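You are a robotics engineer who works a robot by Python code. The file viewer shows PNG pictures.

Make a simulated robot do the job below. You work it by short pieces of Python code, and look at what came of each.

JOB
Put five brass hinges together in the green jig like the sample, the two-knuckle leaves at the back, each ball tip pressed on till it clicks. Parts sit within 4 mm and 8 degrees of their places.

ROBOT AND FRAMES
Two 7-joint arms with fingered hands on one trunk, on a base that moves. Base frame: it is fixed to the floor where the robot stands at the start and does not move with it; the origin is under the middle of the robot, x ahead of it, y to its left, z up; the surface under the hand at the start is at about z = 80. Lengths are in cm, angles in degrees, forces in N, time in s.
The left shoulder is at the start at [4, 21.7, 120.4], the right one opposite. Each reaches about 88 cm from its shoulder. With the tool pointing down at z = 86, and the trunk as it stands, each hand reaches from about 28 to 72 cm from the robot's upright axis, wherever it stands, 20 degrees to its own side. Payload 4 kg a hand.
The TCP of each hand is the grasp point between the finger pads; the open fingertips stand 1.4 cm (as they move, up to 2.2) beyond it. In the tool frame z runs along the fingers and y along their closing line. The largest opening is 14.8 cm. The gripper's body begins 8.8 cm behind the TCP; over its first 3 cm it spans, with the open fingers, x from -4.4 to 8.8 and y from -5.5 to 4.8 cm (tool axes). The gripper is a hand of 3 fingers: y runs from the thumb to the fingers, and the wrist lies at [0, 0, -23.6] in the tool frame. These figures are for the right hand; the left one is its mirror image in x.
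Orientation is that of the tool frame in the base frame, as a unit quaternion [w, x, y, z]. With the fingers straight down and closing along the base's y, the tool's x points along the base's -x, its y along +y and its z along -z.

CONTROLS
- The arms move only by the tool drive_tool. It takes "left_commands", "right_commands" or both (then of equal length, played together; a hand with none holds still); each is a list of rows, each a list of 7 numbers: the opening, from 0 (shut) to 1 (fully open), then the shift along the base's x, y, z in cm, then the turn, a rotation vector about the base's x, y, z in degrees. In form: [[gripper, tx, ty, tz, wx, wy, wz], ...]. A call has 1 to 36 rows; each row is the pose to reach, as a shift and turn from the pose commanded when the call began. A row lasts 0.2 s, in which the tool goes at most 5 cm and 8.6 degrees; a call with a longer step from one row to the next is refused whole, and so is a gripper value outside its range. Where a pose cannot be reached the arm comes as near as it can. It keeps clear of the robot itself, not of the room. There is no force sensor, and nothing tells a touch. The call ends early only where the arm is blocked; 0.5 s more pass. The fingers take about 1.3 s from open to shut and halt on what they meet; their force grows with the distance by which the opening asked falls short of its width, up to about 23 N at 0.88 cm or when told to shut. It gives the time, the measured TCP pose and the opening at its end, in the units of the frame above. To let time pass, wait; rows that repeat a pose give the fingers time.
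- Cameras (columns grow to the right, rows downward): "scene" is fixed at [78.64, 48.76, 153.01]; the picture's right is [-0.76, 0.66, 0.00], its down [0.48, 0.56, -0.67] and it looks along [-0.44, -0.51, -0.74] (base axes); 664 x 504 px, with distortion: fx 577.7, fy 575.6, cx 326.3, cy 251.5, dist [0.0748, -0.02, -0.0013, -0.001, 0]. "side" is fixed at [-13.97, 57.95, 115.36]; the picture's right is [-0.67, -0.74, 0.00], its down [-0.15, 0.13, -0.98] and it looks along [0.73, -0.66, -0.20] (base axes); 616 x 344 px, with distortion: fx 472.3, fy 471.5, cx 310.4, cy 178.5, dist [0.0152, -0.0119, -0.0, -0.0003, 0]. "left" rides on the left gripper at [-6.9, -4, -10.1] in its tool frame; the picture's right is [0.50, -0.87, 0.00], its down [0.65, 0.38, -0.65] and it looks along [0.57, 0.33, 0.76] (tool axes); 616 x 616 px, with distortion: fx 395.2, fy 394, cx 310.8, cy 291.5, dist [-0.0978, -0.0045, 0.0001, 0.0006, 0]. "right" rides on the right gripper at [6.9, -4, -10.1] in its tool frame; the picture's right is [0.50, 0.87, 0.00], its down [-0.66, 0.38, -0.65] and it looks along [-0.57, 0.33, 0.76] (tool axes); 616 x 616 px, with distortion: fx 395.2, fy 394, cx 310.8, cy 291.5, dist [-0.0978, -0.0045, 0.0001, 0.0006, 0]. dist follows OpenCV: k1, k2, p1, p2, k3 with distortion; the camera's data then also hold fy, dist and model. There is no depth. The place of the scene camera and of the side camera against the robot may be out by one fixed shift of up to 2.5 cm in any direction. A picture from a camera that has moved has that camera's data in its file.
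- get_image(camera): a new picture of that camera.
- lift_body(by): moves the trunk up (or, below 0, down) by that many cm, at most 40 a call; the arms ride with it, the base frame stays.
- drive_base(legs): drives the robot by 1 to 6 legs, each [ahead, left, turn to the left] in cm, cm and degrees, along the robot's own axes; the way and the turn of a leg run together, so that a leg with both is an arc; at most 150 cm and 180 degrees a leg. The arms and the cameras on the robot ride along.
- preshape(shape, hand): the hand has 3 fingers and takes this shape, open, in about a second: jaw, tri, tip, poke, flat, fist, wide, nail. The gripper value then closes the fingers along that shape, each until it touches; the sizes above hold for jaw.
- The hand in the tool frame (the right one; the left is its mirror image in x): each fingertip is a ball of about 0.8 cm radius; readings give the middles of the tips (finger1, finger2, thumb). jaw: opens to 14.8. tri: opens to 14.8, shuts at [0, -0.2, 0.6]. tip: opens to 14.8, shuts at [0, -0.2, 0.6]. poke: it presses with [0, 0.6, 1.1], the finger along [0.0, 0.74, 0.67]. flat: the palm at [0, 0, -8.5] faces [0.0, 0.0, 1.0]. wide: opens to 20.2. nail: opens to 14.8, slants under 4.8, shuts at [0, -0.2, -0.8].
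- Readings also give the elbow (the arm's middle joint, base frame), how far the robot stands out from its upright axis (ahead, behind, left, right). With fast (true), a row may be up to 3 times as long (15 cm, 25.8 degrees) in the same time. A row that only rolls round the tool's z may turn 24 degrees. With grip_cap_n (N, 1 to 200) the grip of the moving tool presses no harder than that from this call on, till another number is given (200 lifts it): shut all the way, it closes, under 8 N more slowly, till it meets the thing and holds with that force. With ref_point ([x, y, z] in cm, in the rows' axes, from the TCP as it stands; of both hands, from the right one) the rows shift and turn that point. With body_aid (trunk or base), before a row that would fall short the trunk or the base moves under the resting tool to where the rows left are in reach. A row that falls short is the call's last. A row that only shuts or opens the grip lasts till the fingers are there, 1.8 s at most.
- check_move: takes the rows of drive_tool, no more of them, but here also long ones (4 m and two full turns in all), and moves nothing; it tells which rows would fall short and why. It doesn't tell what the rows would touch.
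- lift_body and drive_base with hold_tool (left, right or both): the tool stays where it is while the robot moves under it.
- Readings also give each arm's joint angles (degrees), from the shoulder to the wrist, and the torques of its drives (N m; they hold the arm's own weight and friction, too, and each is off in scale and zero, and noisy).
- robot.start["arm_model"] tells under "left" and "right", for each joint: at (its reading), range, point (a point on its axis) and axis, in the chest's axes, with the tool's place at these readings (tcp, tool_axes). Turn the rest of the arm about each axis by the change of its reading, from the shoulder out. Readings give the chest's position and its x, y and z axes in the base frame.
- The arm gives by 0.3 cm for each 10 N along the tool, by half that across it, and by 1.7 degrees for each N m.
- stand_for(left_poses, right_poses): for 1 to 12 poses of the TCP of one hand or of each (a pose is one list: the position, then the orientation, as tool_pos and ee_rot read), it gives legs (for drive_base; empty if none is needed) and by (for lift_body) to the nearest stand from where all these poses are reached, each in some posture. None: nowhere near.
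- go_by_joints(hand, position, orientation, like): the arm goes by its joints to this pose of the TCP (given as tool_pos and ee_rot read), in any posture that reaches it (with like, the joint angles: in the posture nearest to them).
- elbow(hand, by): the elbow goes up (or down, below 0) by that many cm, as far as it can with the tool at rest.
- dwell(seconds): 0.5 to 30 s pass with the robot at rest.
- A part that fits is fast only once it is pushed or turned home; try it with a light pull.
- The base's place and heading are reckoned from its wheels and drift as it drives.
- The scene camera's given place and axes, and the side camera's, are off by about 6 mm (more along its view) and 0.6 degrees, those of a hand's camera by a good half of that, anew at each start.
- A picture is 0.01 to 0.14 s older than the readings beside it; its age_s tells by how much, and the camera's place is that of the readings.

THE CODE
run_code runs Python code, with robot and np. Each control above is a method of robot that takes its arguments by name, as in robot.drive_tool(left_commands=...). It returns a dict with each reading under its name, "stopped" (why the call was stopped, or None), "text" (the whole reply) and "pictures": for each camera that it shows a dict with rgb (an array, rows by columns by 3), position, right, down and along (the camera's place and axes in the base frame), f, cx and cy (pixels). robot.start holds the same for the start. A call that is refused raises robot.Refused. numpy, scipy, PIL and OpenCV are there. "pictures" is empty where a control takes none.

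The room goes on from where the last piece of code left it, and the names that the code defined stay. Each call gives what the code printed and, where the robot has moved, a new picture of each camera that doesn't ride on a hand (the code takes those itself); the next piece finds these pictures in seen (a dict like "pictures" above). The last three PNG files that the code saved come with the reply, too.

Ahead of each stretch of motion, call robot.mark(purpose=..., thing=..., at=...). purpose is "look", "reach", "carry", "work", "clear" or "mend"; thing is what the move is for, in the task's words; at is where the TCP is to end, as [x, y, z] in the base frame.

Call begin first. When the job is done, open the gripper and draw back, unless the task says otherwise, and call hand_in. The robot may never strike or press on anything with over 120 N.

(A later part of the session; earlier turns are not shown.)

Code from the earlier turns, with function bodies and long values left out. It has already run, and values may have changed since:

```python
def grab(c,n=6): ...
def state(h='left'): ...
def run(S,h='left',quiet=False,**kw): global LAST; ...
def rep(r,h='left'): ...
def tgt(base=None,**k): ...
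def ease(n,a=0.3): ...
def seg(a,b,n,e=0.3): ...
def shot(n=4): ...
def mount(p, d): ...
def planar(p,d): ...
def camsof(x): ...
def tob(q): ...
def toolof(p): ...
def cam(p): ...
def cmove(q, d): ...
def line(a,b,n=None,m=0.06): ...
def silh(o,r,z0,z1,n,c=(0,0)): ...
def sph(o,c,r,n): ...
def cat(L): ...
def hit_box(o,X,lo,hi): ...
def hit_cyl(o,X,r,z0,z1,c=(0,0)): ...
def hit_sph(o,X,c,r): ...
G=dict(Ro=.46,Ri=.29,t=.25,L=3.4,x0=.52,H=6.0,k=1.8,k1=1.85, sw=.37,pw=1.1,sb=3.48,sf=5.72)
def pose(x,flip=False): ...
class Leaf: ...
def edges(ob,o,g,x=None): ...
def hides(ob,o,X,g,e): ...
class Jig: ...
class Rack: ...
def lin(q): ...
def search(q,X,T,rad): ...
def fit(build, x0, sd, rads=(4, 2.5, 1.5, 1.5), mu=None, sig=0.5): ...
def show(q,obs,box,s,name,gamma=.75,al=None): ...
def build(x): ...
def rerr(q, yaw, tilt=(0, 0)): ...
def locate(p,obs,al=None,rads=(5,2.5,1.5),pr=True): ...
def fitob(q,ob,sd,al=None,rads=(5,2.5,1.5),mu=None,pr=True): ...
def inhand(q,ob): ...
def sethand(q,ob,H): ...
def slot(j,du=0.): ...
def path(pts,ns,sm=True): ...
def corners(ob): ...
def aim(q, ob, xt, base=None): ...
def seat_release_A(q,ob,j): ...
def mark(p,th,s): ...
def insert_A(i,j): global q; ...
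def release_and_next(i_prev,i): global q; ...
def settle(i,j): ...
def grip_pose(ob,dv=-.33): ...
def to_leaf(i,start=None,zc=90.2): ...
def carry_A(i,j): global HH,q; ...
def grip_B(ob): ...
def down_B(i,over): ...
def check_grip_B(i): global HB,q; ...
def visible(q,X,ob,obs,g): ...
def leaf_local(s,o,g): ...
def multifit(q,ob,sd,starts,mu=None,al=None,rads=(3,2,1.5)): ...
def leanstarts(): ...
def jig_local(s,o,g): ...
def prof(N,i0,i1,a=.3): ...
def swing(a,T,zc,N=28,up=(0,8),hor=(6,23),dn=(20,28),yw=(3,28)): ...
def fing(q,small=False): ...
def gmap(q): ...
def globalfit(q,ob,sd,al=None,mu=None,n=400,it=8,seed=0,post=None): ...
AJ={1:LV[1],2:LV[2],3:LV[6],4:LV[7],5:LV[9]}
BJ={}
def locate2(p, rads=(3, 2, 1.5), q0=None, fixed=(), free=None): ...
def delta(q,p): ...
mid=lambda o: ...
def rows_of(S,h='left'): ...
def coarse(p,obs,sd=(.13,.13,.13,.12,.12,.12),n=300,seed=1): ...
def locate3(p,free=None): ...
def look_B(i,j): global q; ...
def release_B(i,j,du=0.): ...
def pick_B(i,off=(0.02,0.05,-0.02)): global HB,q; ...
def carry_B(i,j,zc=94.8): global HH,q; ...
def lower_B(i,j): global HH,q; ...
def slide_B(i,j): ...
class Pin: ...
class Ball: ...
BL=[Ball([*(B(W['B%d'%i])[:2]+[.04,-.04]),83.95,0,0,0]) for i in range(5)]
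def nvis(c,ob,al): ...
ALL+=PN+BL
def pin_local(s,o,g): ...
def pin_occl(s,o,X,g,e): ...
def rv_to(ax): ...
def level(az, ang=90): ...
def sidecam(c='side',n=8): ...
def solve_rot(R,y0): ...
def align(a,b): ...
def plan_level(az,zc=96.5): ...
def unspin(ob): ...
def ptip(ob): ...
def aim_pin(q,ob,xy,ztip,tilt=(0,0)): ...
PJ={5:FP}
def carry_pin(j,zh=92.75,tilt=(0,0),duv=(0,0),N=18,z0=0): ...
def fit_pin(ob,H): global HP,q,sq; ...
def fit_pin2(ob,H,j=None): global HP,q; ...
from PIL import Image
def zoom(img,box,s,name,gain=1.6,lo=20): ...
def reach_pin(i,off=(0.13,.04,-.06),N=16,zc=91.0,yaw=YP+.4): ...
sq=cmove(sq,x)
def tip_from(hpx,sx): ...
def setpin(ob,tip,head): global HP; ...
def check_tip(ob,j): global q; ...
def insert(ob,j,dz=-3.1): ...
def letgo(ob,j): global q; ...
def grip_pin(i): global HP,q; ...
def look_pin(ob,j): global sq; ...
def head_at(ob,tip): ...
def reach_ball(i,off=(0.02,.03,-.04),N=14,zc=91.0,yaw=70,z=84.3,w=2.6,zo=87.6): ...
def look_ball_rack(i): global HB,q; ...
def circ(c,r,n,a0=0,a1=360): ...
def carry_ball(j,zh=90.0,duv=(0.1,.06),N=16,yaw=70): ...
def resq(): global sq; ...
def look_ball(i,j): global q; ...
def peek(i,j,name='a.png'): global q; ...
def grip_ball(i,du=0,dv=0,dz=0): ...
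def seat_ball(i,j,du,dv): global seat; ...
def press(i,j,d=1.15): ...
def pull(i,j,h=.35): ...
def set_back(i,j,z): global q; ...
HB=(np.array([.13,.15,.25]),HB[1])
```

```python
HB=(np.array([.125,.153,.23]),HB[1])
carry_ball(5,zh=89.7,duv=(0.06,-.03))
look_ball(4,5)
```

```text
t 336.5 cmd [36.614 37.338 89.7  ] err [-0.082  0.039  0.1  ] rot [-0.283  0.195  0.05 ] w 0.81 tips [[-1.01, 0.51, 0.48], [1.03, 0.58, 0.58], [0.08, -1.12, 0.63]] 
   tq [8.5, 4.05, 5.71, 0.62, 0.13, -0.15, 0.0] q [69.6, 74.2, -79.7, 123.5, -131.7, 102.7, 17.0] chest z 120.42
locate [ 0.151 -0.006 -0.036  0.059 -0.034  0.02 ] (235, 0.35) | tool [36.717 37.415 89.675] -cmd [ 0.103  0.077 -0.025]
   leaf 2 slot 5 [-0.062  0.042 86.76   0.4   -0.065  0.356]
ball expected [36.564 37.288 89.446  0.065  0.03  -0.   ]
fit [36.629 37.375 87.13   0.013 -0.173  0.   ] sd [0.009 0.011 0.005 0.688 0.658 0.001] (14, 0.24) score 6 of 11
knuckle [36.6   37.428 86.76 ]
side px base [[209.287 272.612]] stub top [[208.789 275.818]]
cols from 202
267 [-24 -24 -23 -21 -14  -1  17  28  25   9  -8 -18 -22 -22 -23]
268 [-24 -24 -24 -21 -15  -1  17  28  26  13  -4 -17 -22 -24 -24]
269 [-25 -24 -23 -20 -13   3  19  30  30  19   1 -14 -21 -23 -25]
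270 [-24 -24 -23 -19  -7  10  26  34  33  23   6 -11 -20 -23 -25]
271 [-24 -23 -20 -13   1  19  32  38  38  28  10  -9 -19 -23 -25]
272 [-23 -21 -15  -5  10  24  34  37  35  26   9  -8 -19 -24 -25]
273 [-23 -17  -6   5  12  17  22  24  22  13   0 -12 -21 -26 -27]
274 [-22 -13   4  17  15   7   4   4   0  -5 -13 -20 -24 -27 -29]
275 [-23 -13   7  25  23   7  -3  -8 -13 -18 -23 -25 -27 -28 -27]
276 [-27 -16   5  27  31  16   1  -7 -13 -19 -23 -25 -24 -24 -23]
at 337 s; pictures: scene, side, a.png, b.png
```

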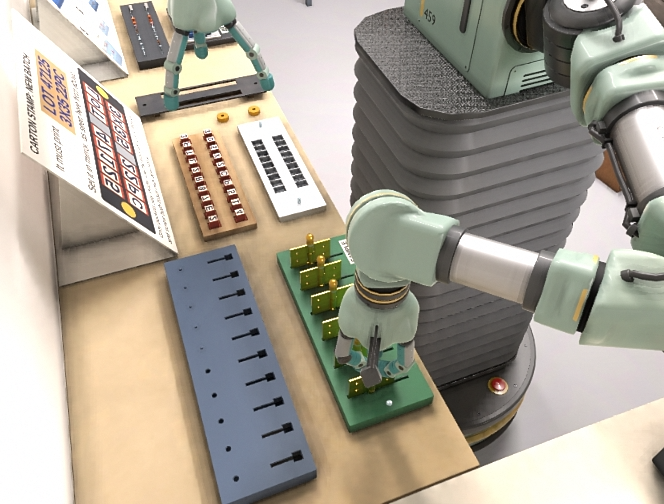

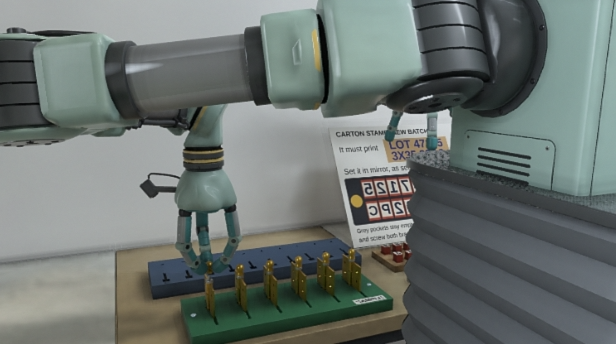

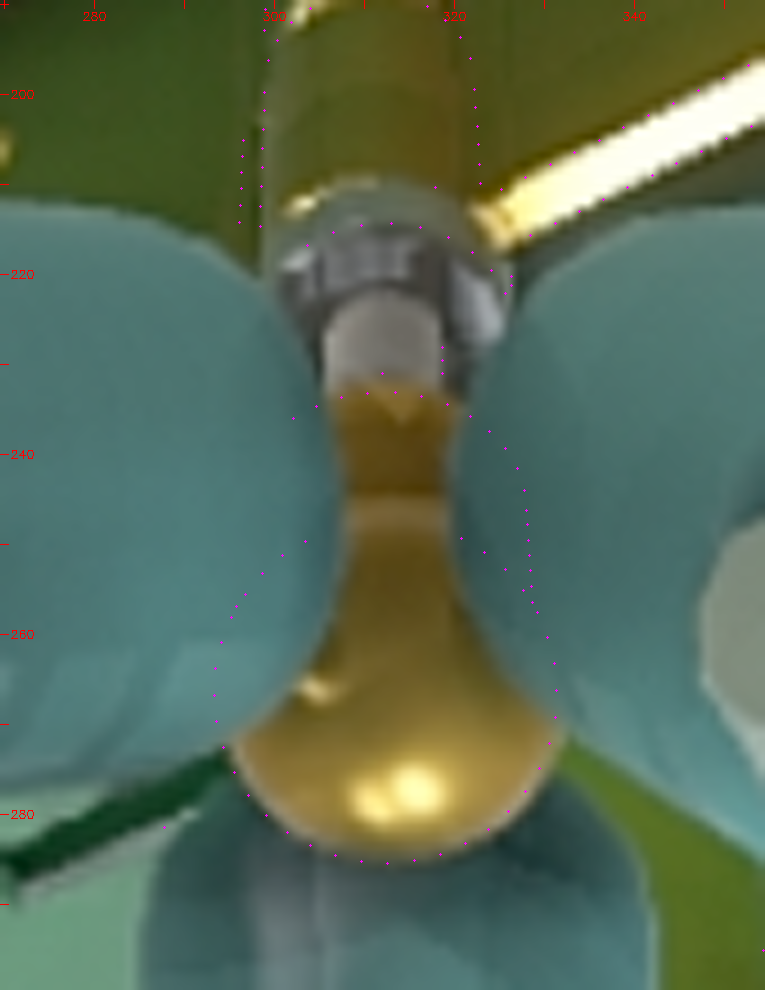

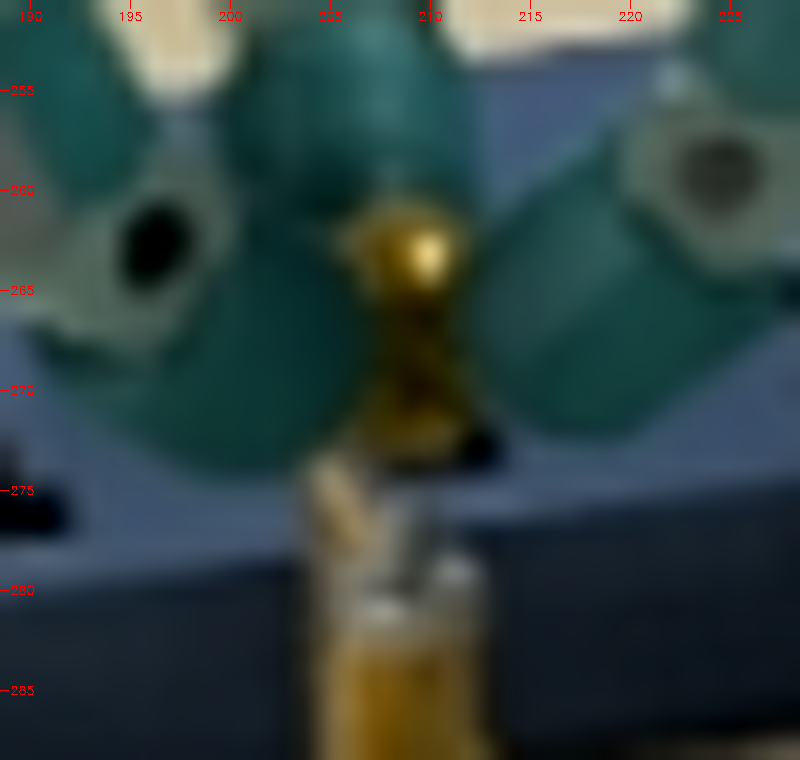

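```python
seat_ball(4,5,-.025,0.04)
```

```text
t 338.2 cmd [36.589 37.378 88.494] err [-0.026  0.202  0.176] rot [-0.283  0.195  0.05 ] w 0.81 tips [[-1.01, 0.51, 0.48], [1.03, 0.58, 0.58], [0.08, -1.12, 0.63]] 
   tq [7.93, 4.56, 5.08, 0.54, 0.14, -0.05, 0.0] q [67.9, 74.1, -80.1, 122.9, -132.2, 100.6, 17.7] chest z 120.43
locate [ 0.126  0.061 -0.032  0.106 -0.013  0.027] (198, 0.42) | tool [36.656 37.542 88.49 ] -cmd [ 0.067  0.163 -0.004]
   leaf 2 slot 5 [-0.065  0.09  86.758 -0.535 -0.07   0.048]
ball if no slip [36.503 37.414 88.261]
at 338 s; pictures: scene, side, a.png, b.png
```

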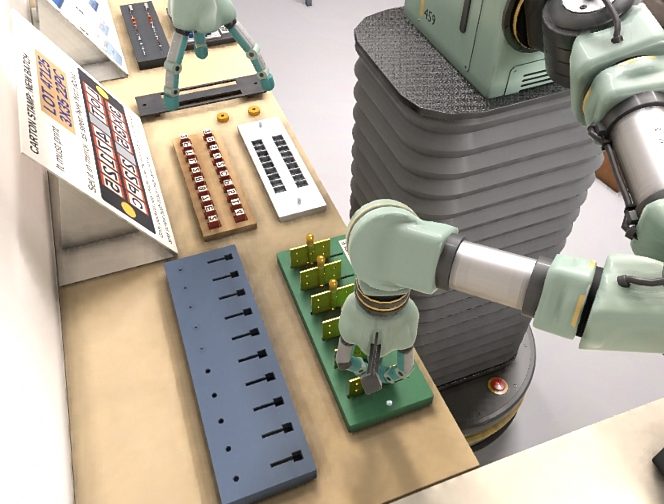

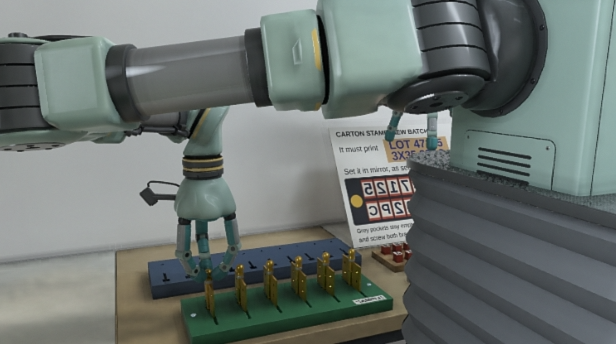

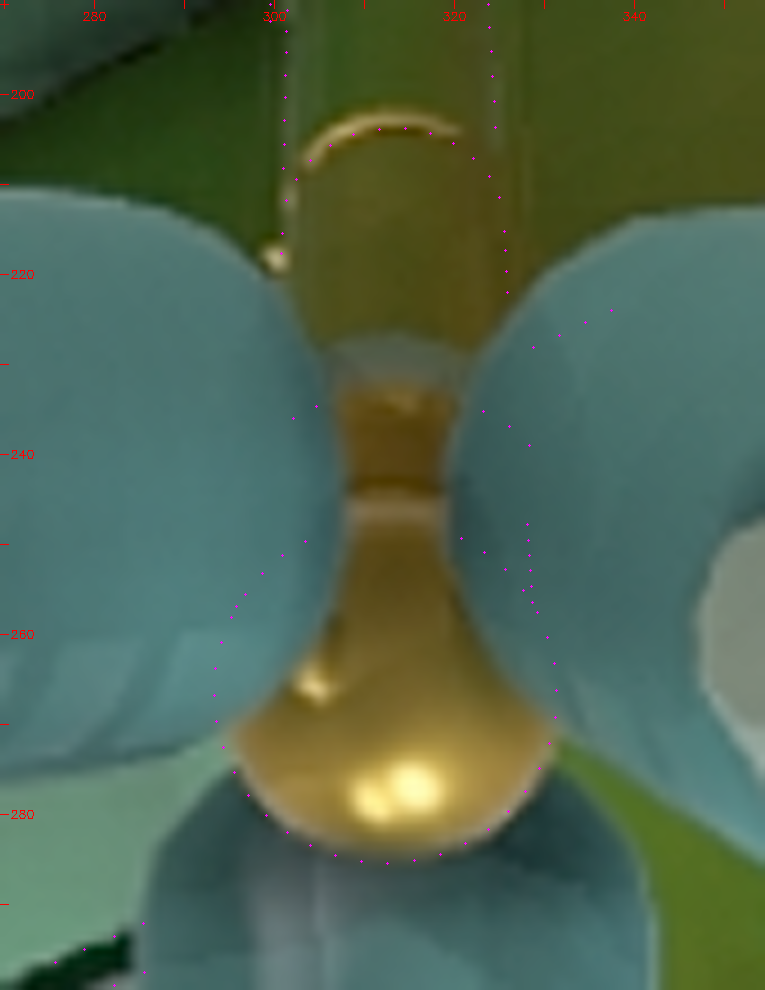

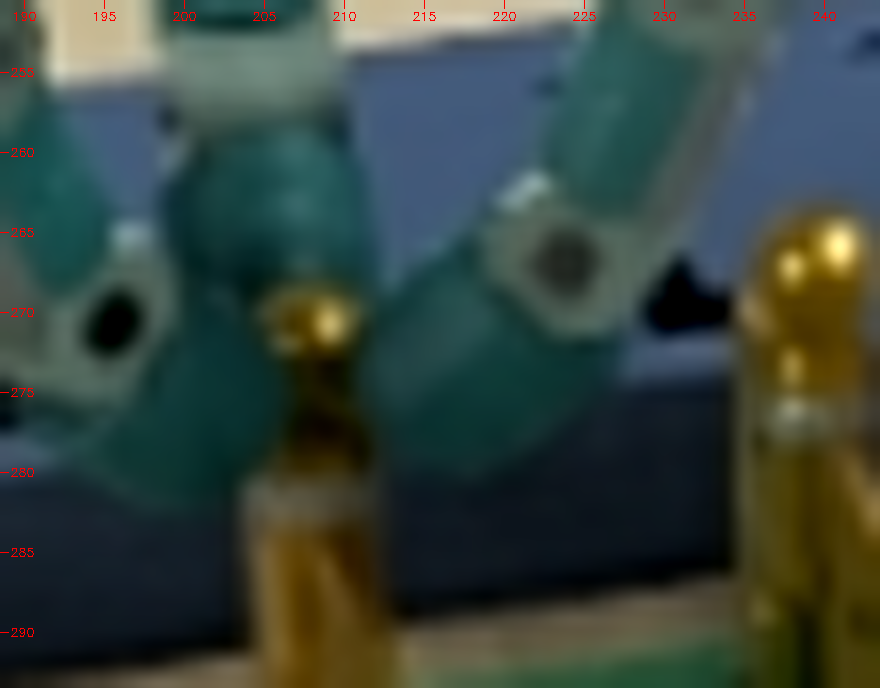

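```python
press(4,5,d=.87)
```

```text
t 339.4 cmd [36.589 37.378 87.624] err [-0.038  0.006  0.796] rot [-0.254  0.036  0.209] w 0.91 tips [[-0.81, 0.47, 0.45], [1.04, 0.63, 0.53], [0.0, -1.03, 0.43]] 
   tq [4.21, 3.32, 2.0, -0.05, 0.1, -0.21, 0.01] q [67.4, 73.9, -80.0, 122.6, -132.4, 100.0, 17.9] chest z 120.37
locate [ 0.085  0.031  0.049  0.091 -0.001  0.083] (276, 0.36) | tool [36.723 37.451 88.288] -cmd [0.133 0.073 0.664]
   leaf 2 slot 5 [-0.058  0.069 86.76  -0.254 -0.033 -0.622]
   leaf 1 slot 3 [ 0.042  0.099 86.757  0.06  -0.003  0.219]
ball if no slip [36.571 37.324 88.058]
at 339 s; pictures: scene, side, a.png, b.png
```

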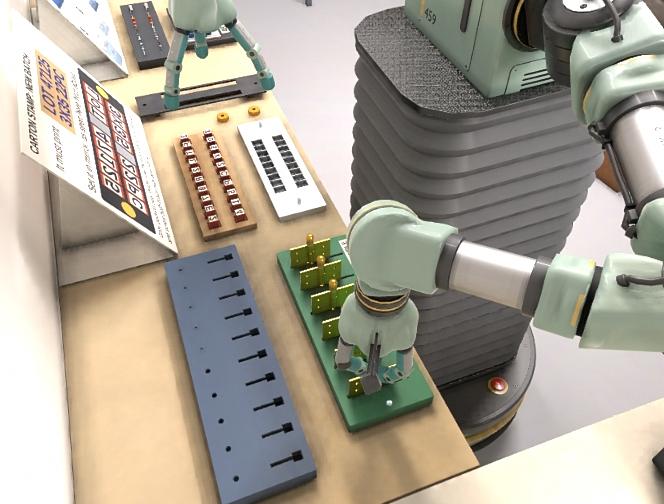

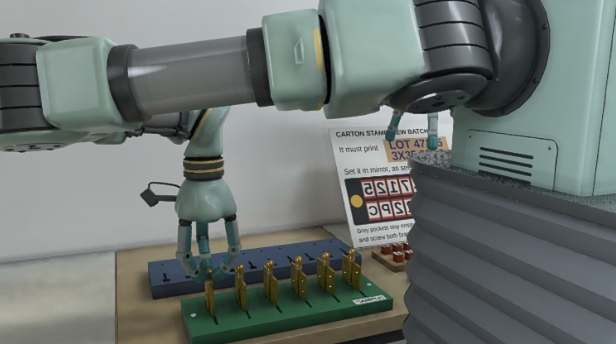

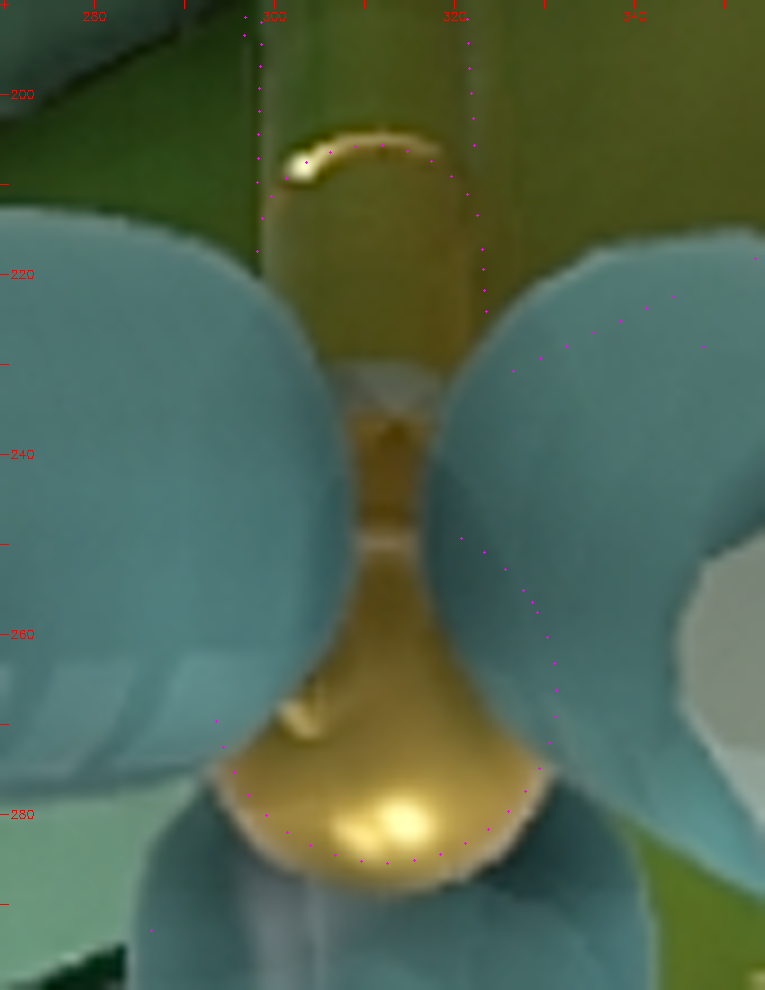

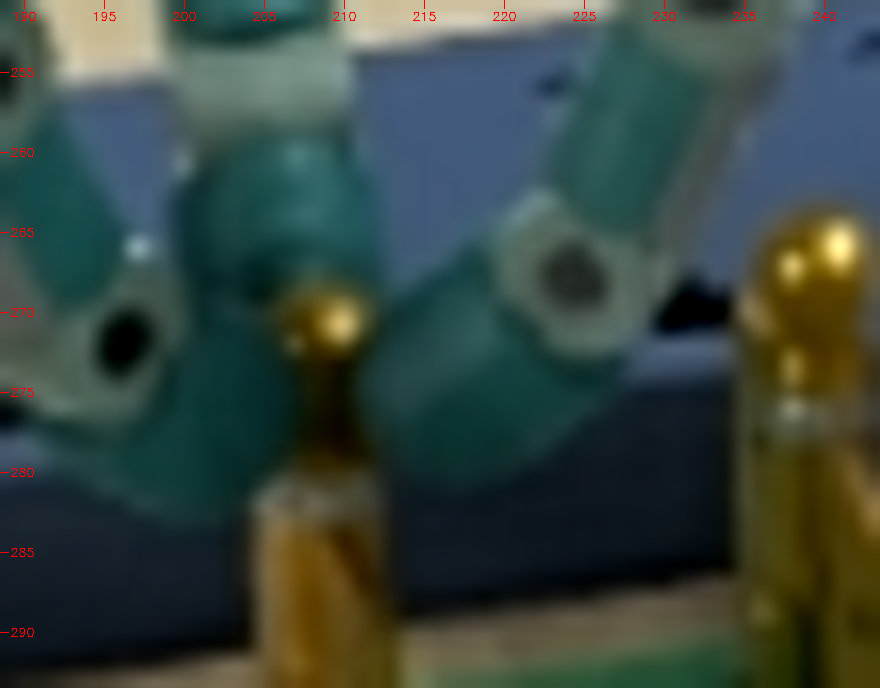

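```python
pull(4,5,h=.5)
```

```text
t 340.7 cmd [36.589 37.378 88.994] err [-0.126 -0.016 -0.004] rot [-0.283  0.196 -0.044] w 0.84 tips [[-1.06, 0.51, 0.53], [1.05, 0.67, 0.55], [-0.03, -1.11, 0.56]] 
   tq [9.54, 5.06, 5.64, 0.87, 0.21, -0.02, -0.09] q [68.4, 74.1, -79.7, 123.2, -132.1, 101.5, 17.4] chest z 120.41
locate [ 0.171  0.061  0.105 -0.016  0.008  0.089] (311, 0.34) | tool [36.667 37.484 88.927] -cmd [ 0.078  0.105 -0.067]
   leaf 2 slot 5 [-0.086  0.069 86.76   0.469 -0.08  -0.451]
   leaf 1 slot 3 [ 0.028  0.09  86.756 -0.207 -0.029  0.489]
ball if no slip [36.514 37.357 88.698]
at 341 s; pictures: scene, side, a.png, b.png
```

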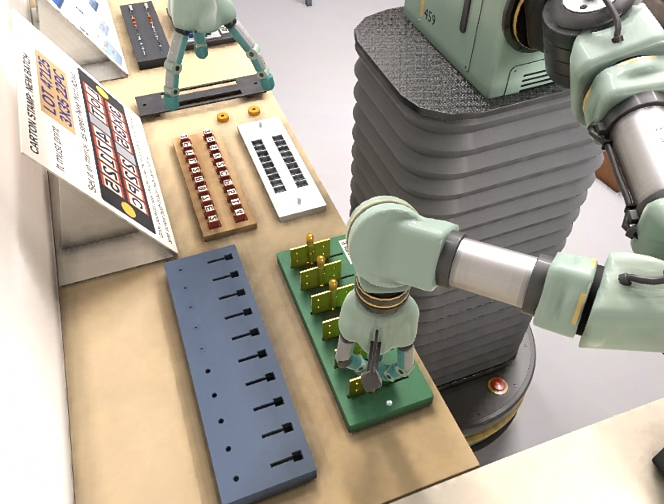

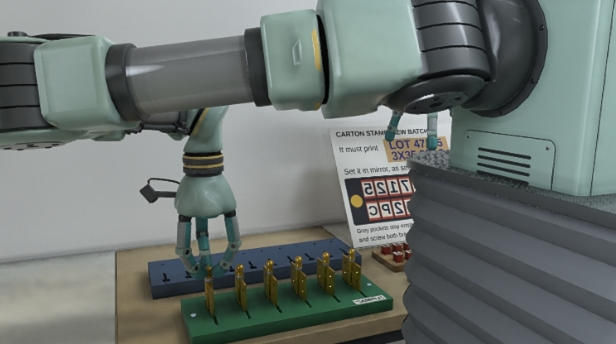

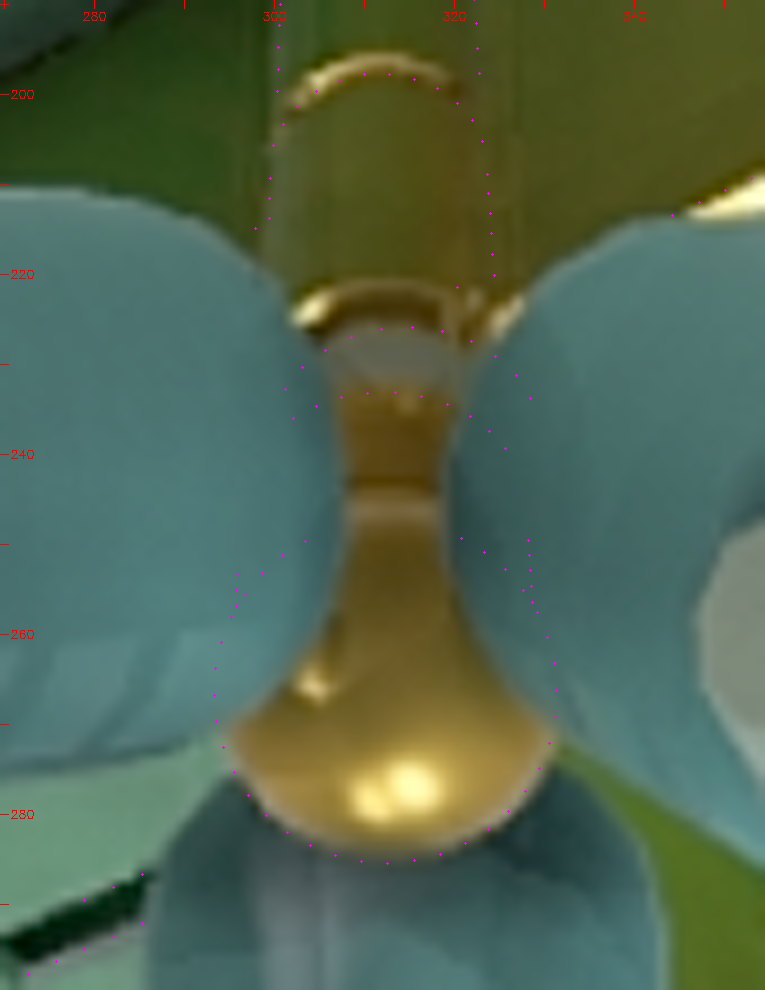

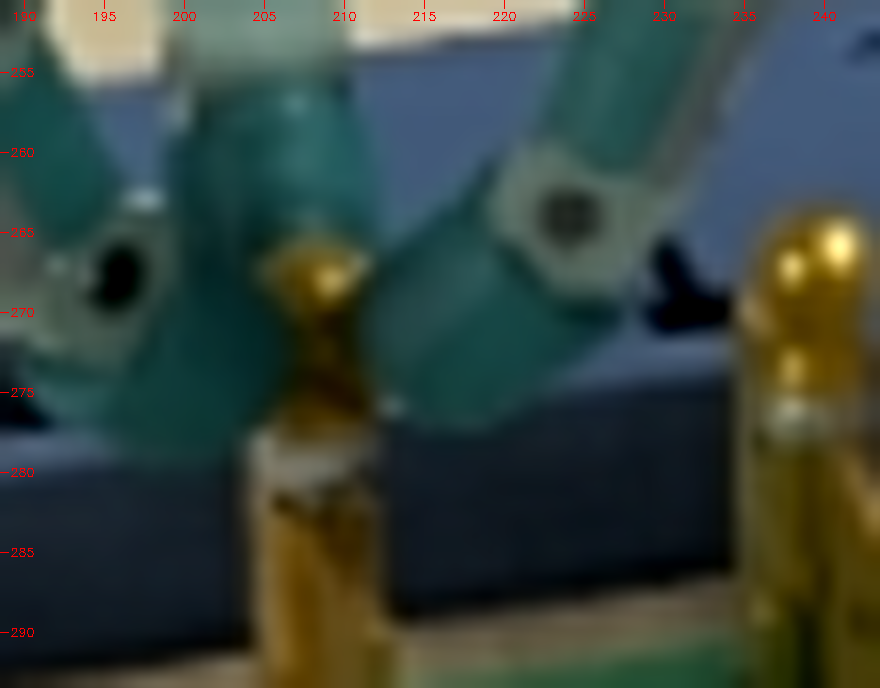

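```python
a=state(); T=tgt(a,z=88.38); E=tgt(a,u=38.5,v=41.5,z=102,g=1.0); mark("clear","ball tip",E)
S=[(a+T)/2,T,tgt(T,w=1.9),tgt(T,w=2.7,dz=.25),tgt(T,w=3.0,z=89.5),tgt(T,w=3.8,z=91.0)]
b=S[-1]
for fz,fh,fg in zip((.2,.42,.64,.82,.95,1),(.06,.22,.48,.74,.93,1),(.17,.35,.53,.7,.87,1)):
    s=b.copy(); s[2]+=(E[2]-b[2])*fz; s[:2]+=(E[:2]-b[:2])*fh; s[6]+=(1-b[6])*fg; S.append(s)
print(robot.check_move(left_commands=rows_of(S))['text'].split('\n')[0])
run(S)
p=shot(); Image.fromarray(p['rgb']).resize((1232,1232),Image.LANCZOS).save('a.png')
sp=grab('side',16); zoom(sp['rgb'],(175,235,400,344),6,'b.png',gain=1.5,lo=10)
sc_=grab('scene',16); zoom(sc_['rgb'],(270,225,440,440),6,'c.png',gain=1.0,lo=0)
```

```text
every row is in reach
t 344.4 cmd [ 38.5  41.5 102. ] err [-0.095  0.145  0.01 ] rot [-0.283  0.196 -0.044] w 13.75 tips [[-6.99, 4.18, 0.64], [7.04, 4.09, 0.59], [-0.03, -7.93, 0.68]] 
   tq [9.66, 0.23, 5.95, -0.34, 0.07, 0.0, -0.04] q [86.9, 76.1, -75.6, 116.0, -129.4, 125.2, -4.0] chest z 120.41
at 344 s; pictures: scene, side, a.png, b.png, c.png
```

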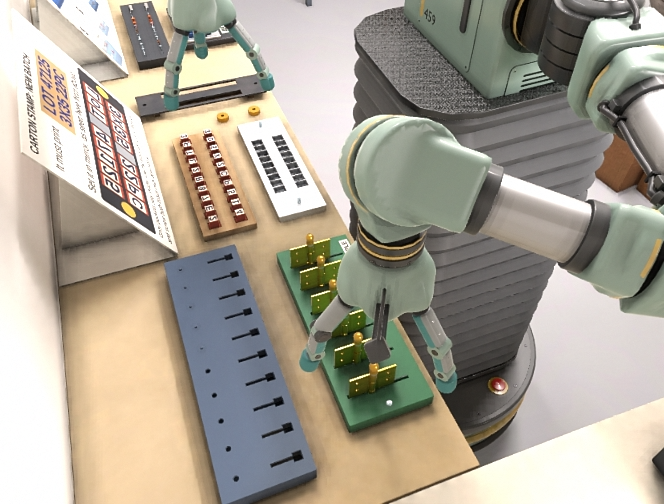

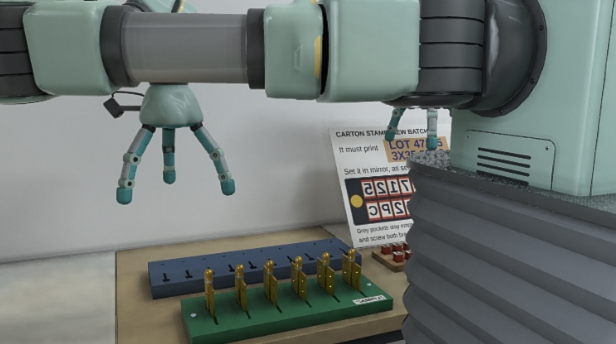

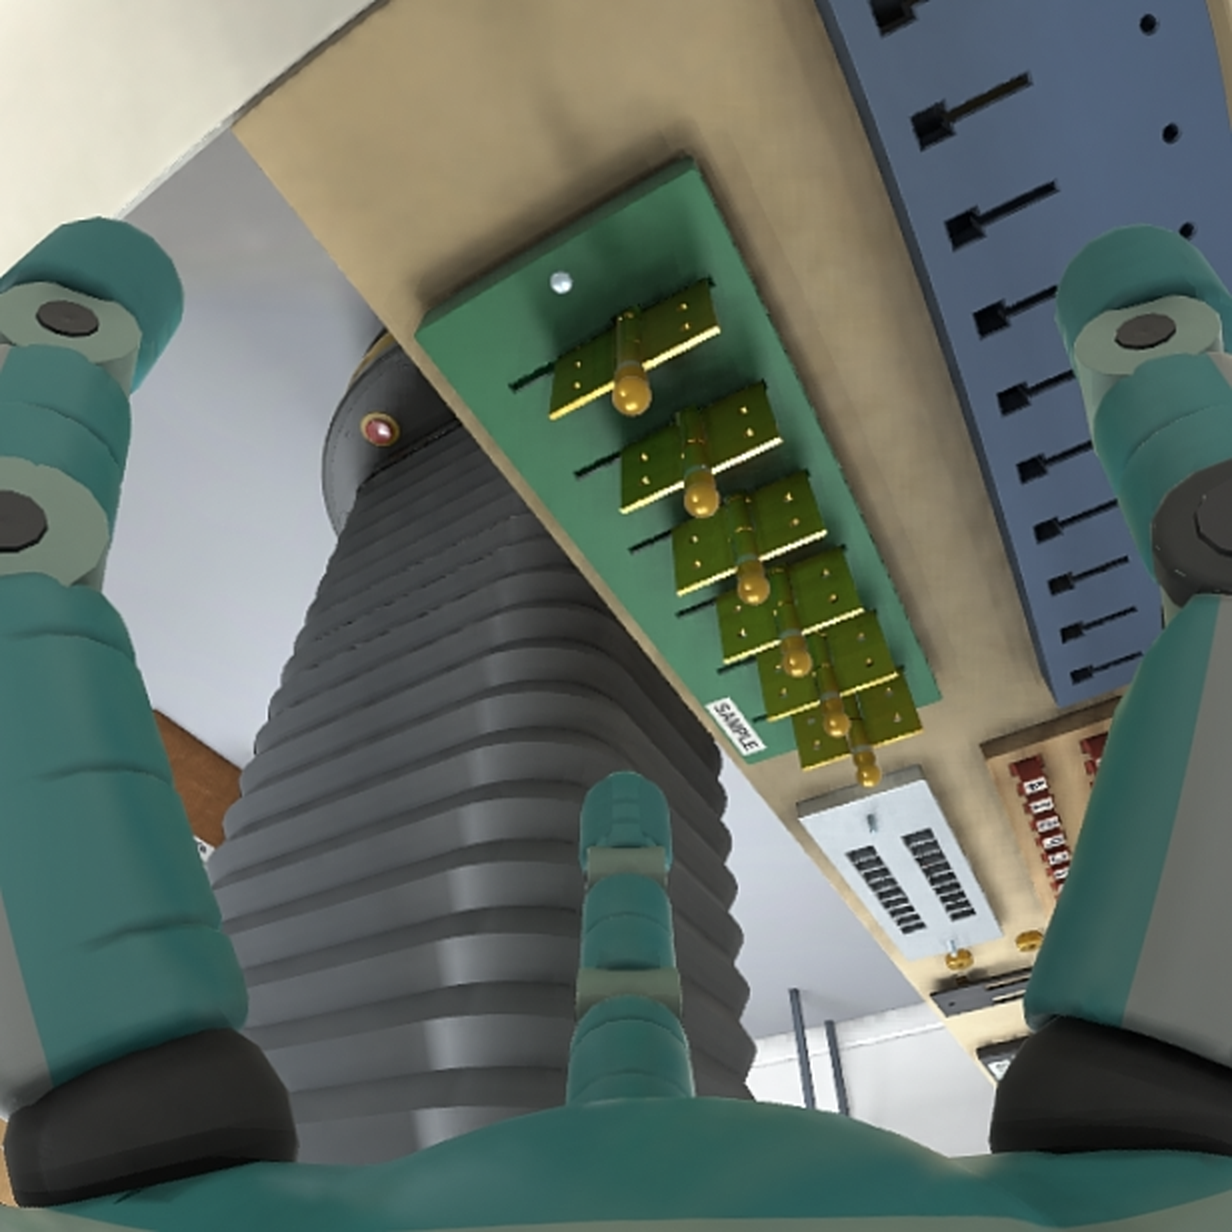

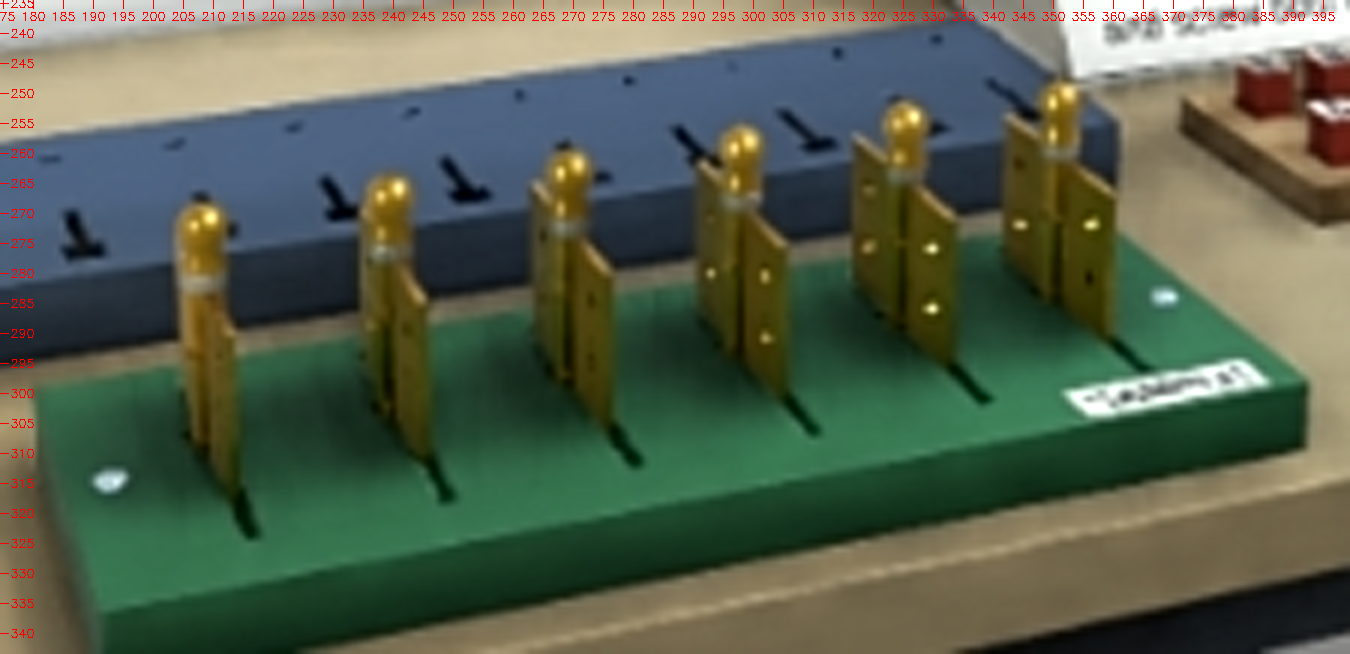

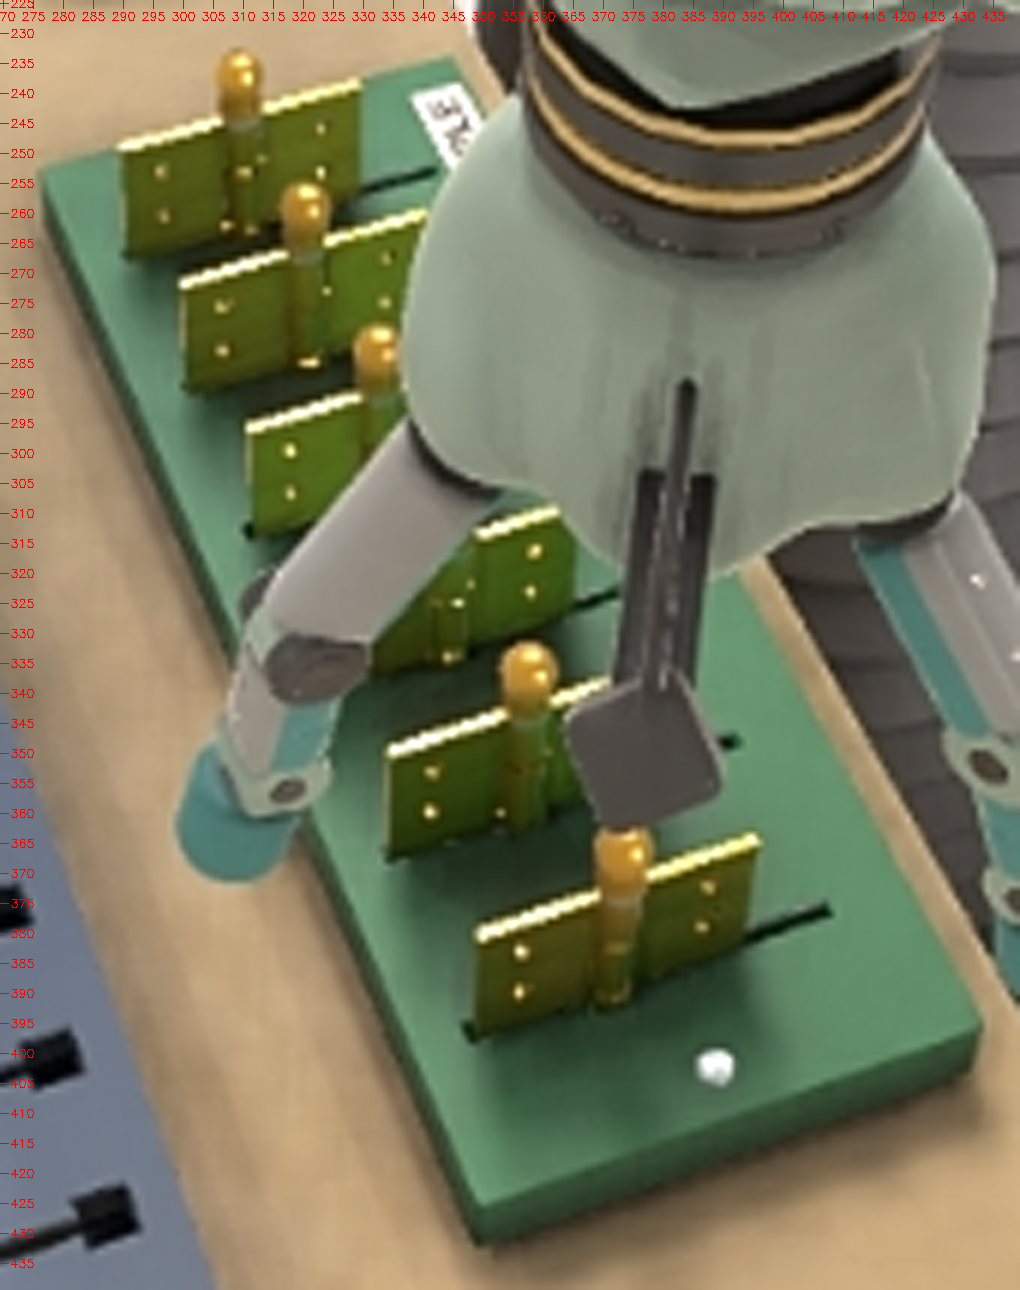

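```python
BL[4].x=np.r_[AJ[5].x[:2],88.3,0,0,0]
p=shot(); q=cam(p); q=locate3(p); resq()
SB=Ball([36.755,12.386,88.3,0,0,0]); AL2=ALL+[SB]
def both(ob,sd):
    x,e,st=fit(lambda x:[(c,ob,x,G,AL2) for c in (q,sq)],ob.x,sd,rads=(2,1.5,1.25)); ob.x=x; return x
for j in range(1,6):
    s=np.array(slot(j)).ravel()[:2]
    for nm,ob in (('two-knuckle',AJ[j]),('one-knuckle',BJ[j])):
        x=both(ob,[.15,.15,.15,2,2,2]); print(j,nm,'off mm',np.round(10*np.r_[x[:2]-s,x[2]-86.75],1),'deg',np.round(x[3:],1))
    ob=BL[j-1]; ob.x=np.r_[AJ[j].x[:2],88.3,0,0,0]; x=both(ob,[.15,.15,.15,1,1,.001]); print(j,'ball off mm',np.round(10*np.r_[x[:2]-s,x[2]-88.3],1))
print('sample ball',both(SB,[.15,.15,.15,1,1,.001])[:3])
show(q,AL2,(245,120,475,410),4,'a.png'); show(sq,list(AJ.values())+list(BJ.values())+BL+[SB],(190,240,375,330),7,'b.png',al=AL2)
```

```text
locate [ 0.009 -0.095 -0.02   0.009 -0.116  0.087] (1406, 0.29) | tool [ 38.627  41.587 101.977] -cmd [ 0.127  0.087 -0.023]
   leaf 2 slot 1 [ 0.055 -0.004 86.759 -1.156  0.013  0.429]
   leaf 2 slot 2 [-0.041  0.05  86.759  1.232 -0.004  0.093]
   leaf 2 slot 3 [ 0.015  0.042 86.76   0.25  -0.005 -0.147]
   leaf 2 slot 4 [ 0.068 -0.014 86.76   0.373 -0.029  0.053]
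   leaf 2 slot 5 [-0.09   0.048 86.76   0.625 -0.008 -0.067]
   leaf 1 slot 1 [ 0.058  0.036 86.759  0.941 -0.011  0.781]
   leaf 1 slot 2 [-0.036  0.069 86.759 -0.971  0.017  0.239]
   leaf 1 slot 3 [ 0.008  0.036 86.759 -0.339  0.004  0.173]
   leaf 1 slot 4 [ 0.163  0.05  86.759 -0.08  -0.027  0.413]
   leaf 1 slot 5 [-0.07   0.004 86.759 -0.352  0.036  0.135]
1 two-knuckle off mm [0.6 0.3 0.5] deg [-1.4 -0.2  1.4]
1 one-knuckle off mm [ 0.3  0.3 -0.3] deg [ 0.9 -0.2  2.5]
1 ball off mm [ 0.  -0.3 -0.1]
2 two-knuckle off mm [-0.5  0.1 -0.4] deg [ 1.  -0.   0.2]
2 one-knuckle off mm [0.3 2.5 1. ] deg [-2.3  1.   1.5]
2 ball off mm [-0.8  0.5 -0.1]
3 two-knuckle off mm [0.1 0.7 0.1] deg [-0.4  0.  -0.6]
3 one-knuckle off mm [ 0.  -0.1 -0.6] deg [-2.2  1.  -0.4]
3 ball off mm [-0.2  0.7  0.6]
4 two-knuckle off mm [ 0.5 -0.6 -0.6] deg [ 1.1 -0.7  0.9]
4 one-knuckle off mm [ 0.9 -0.5 -1.6] deg [ 0.2 -0.4  1. ]
4 ball off mm [0.6 0.3 0.5]
5 two-knuckle off mm [-0.9  0.9  0.7] deg [ 0.1  0.  -0.2]
5 one-knuckle off mm [-0.5  0.1 -0.2] deg [0.5 0.5 0.8]
5 ball off mm [-0.8  0.4  0.6]
sample ball [36.777 12.348 88.253]
at 344 s; pictures: a.png, b.png
```

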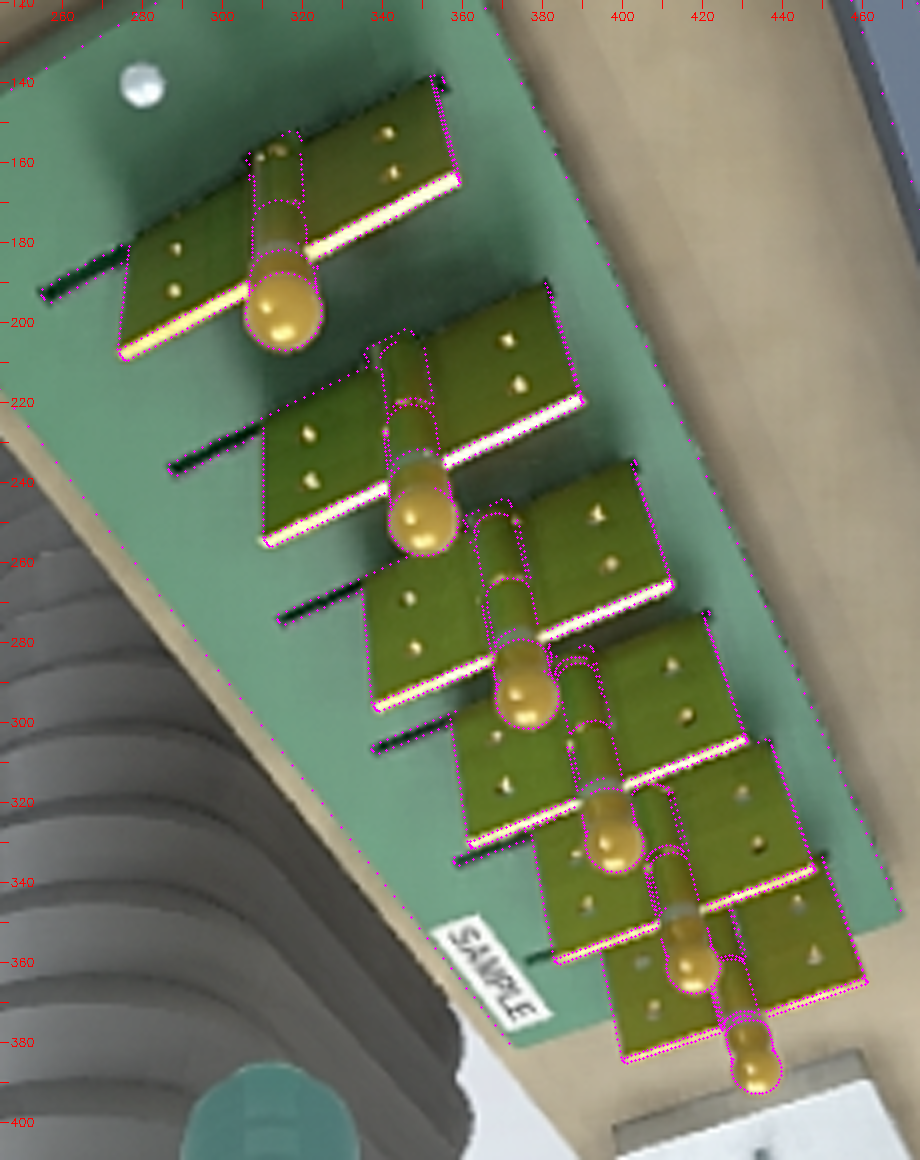

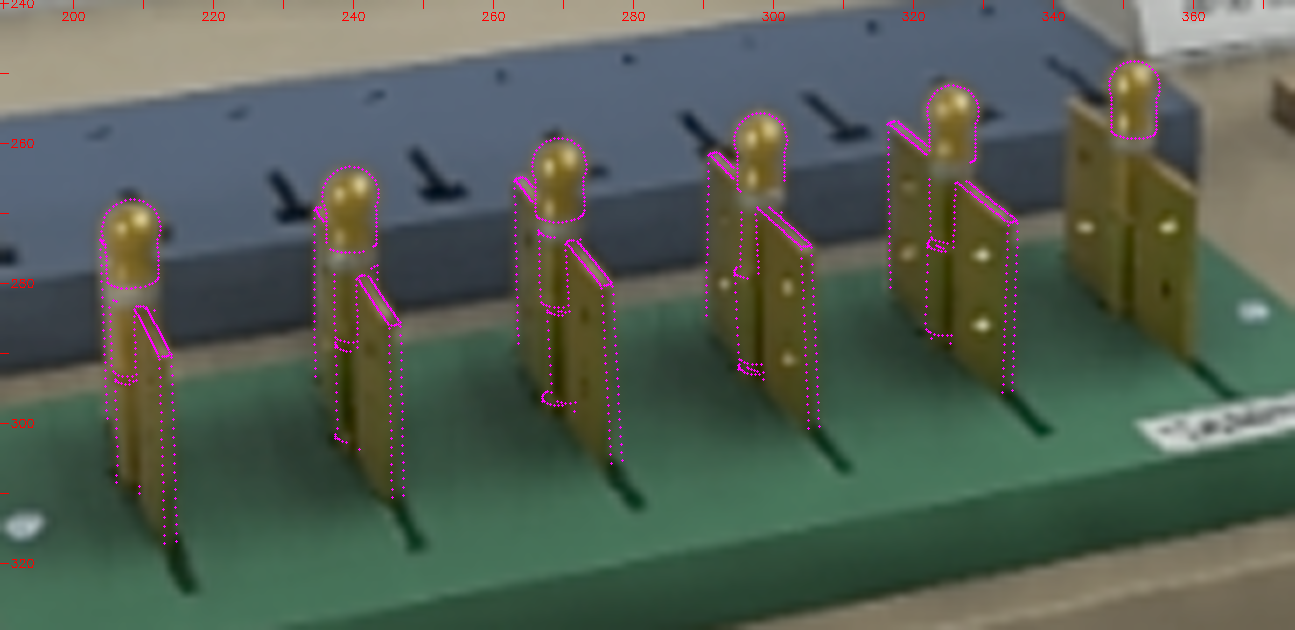

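Request:
hand_in()

```text
Handed in.
```

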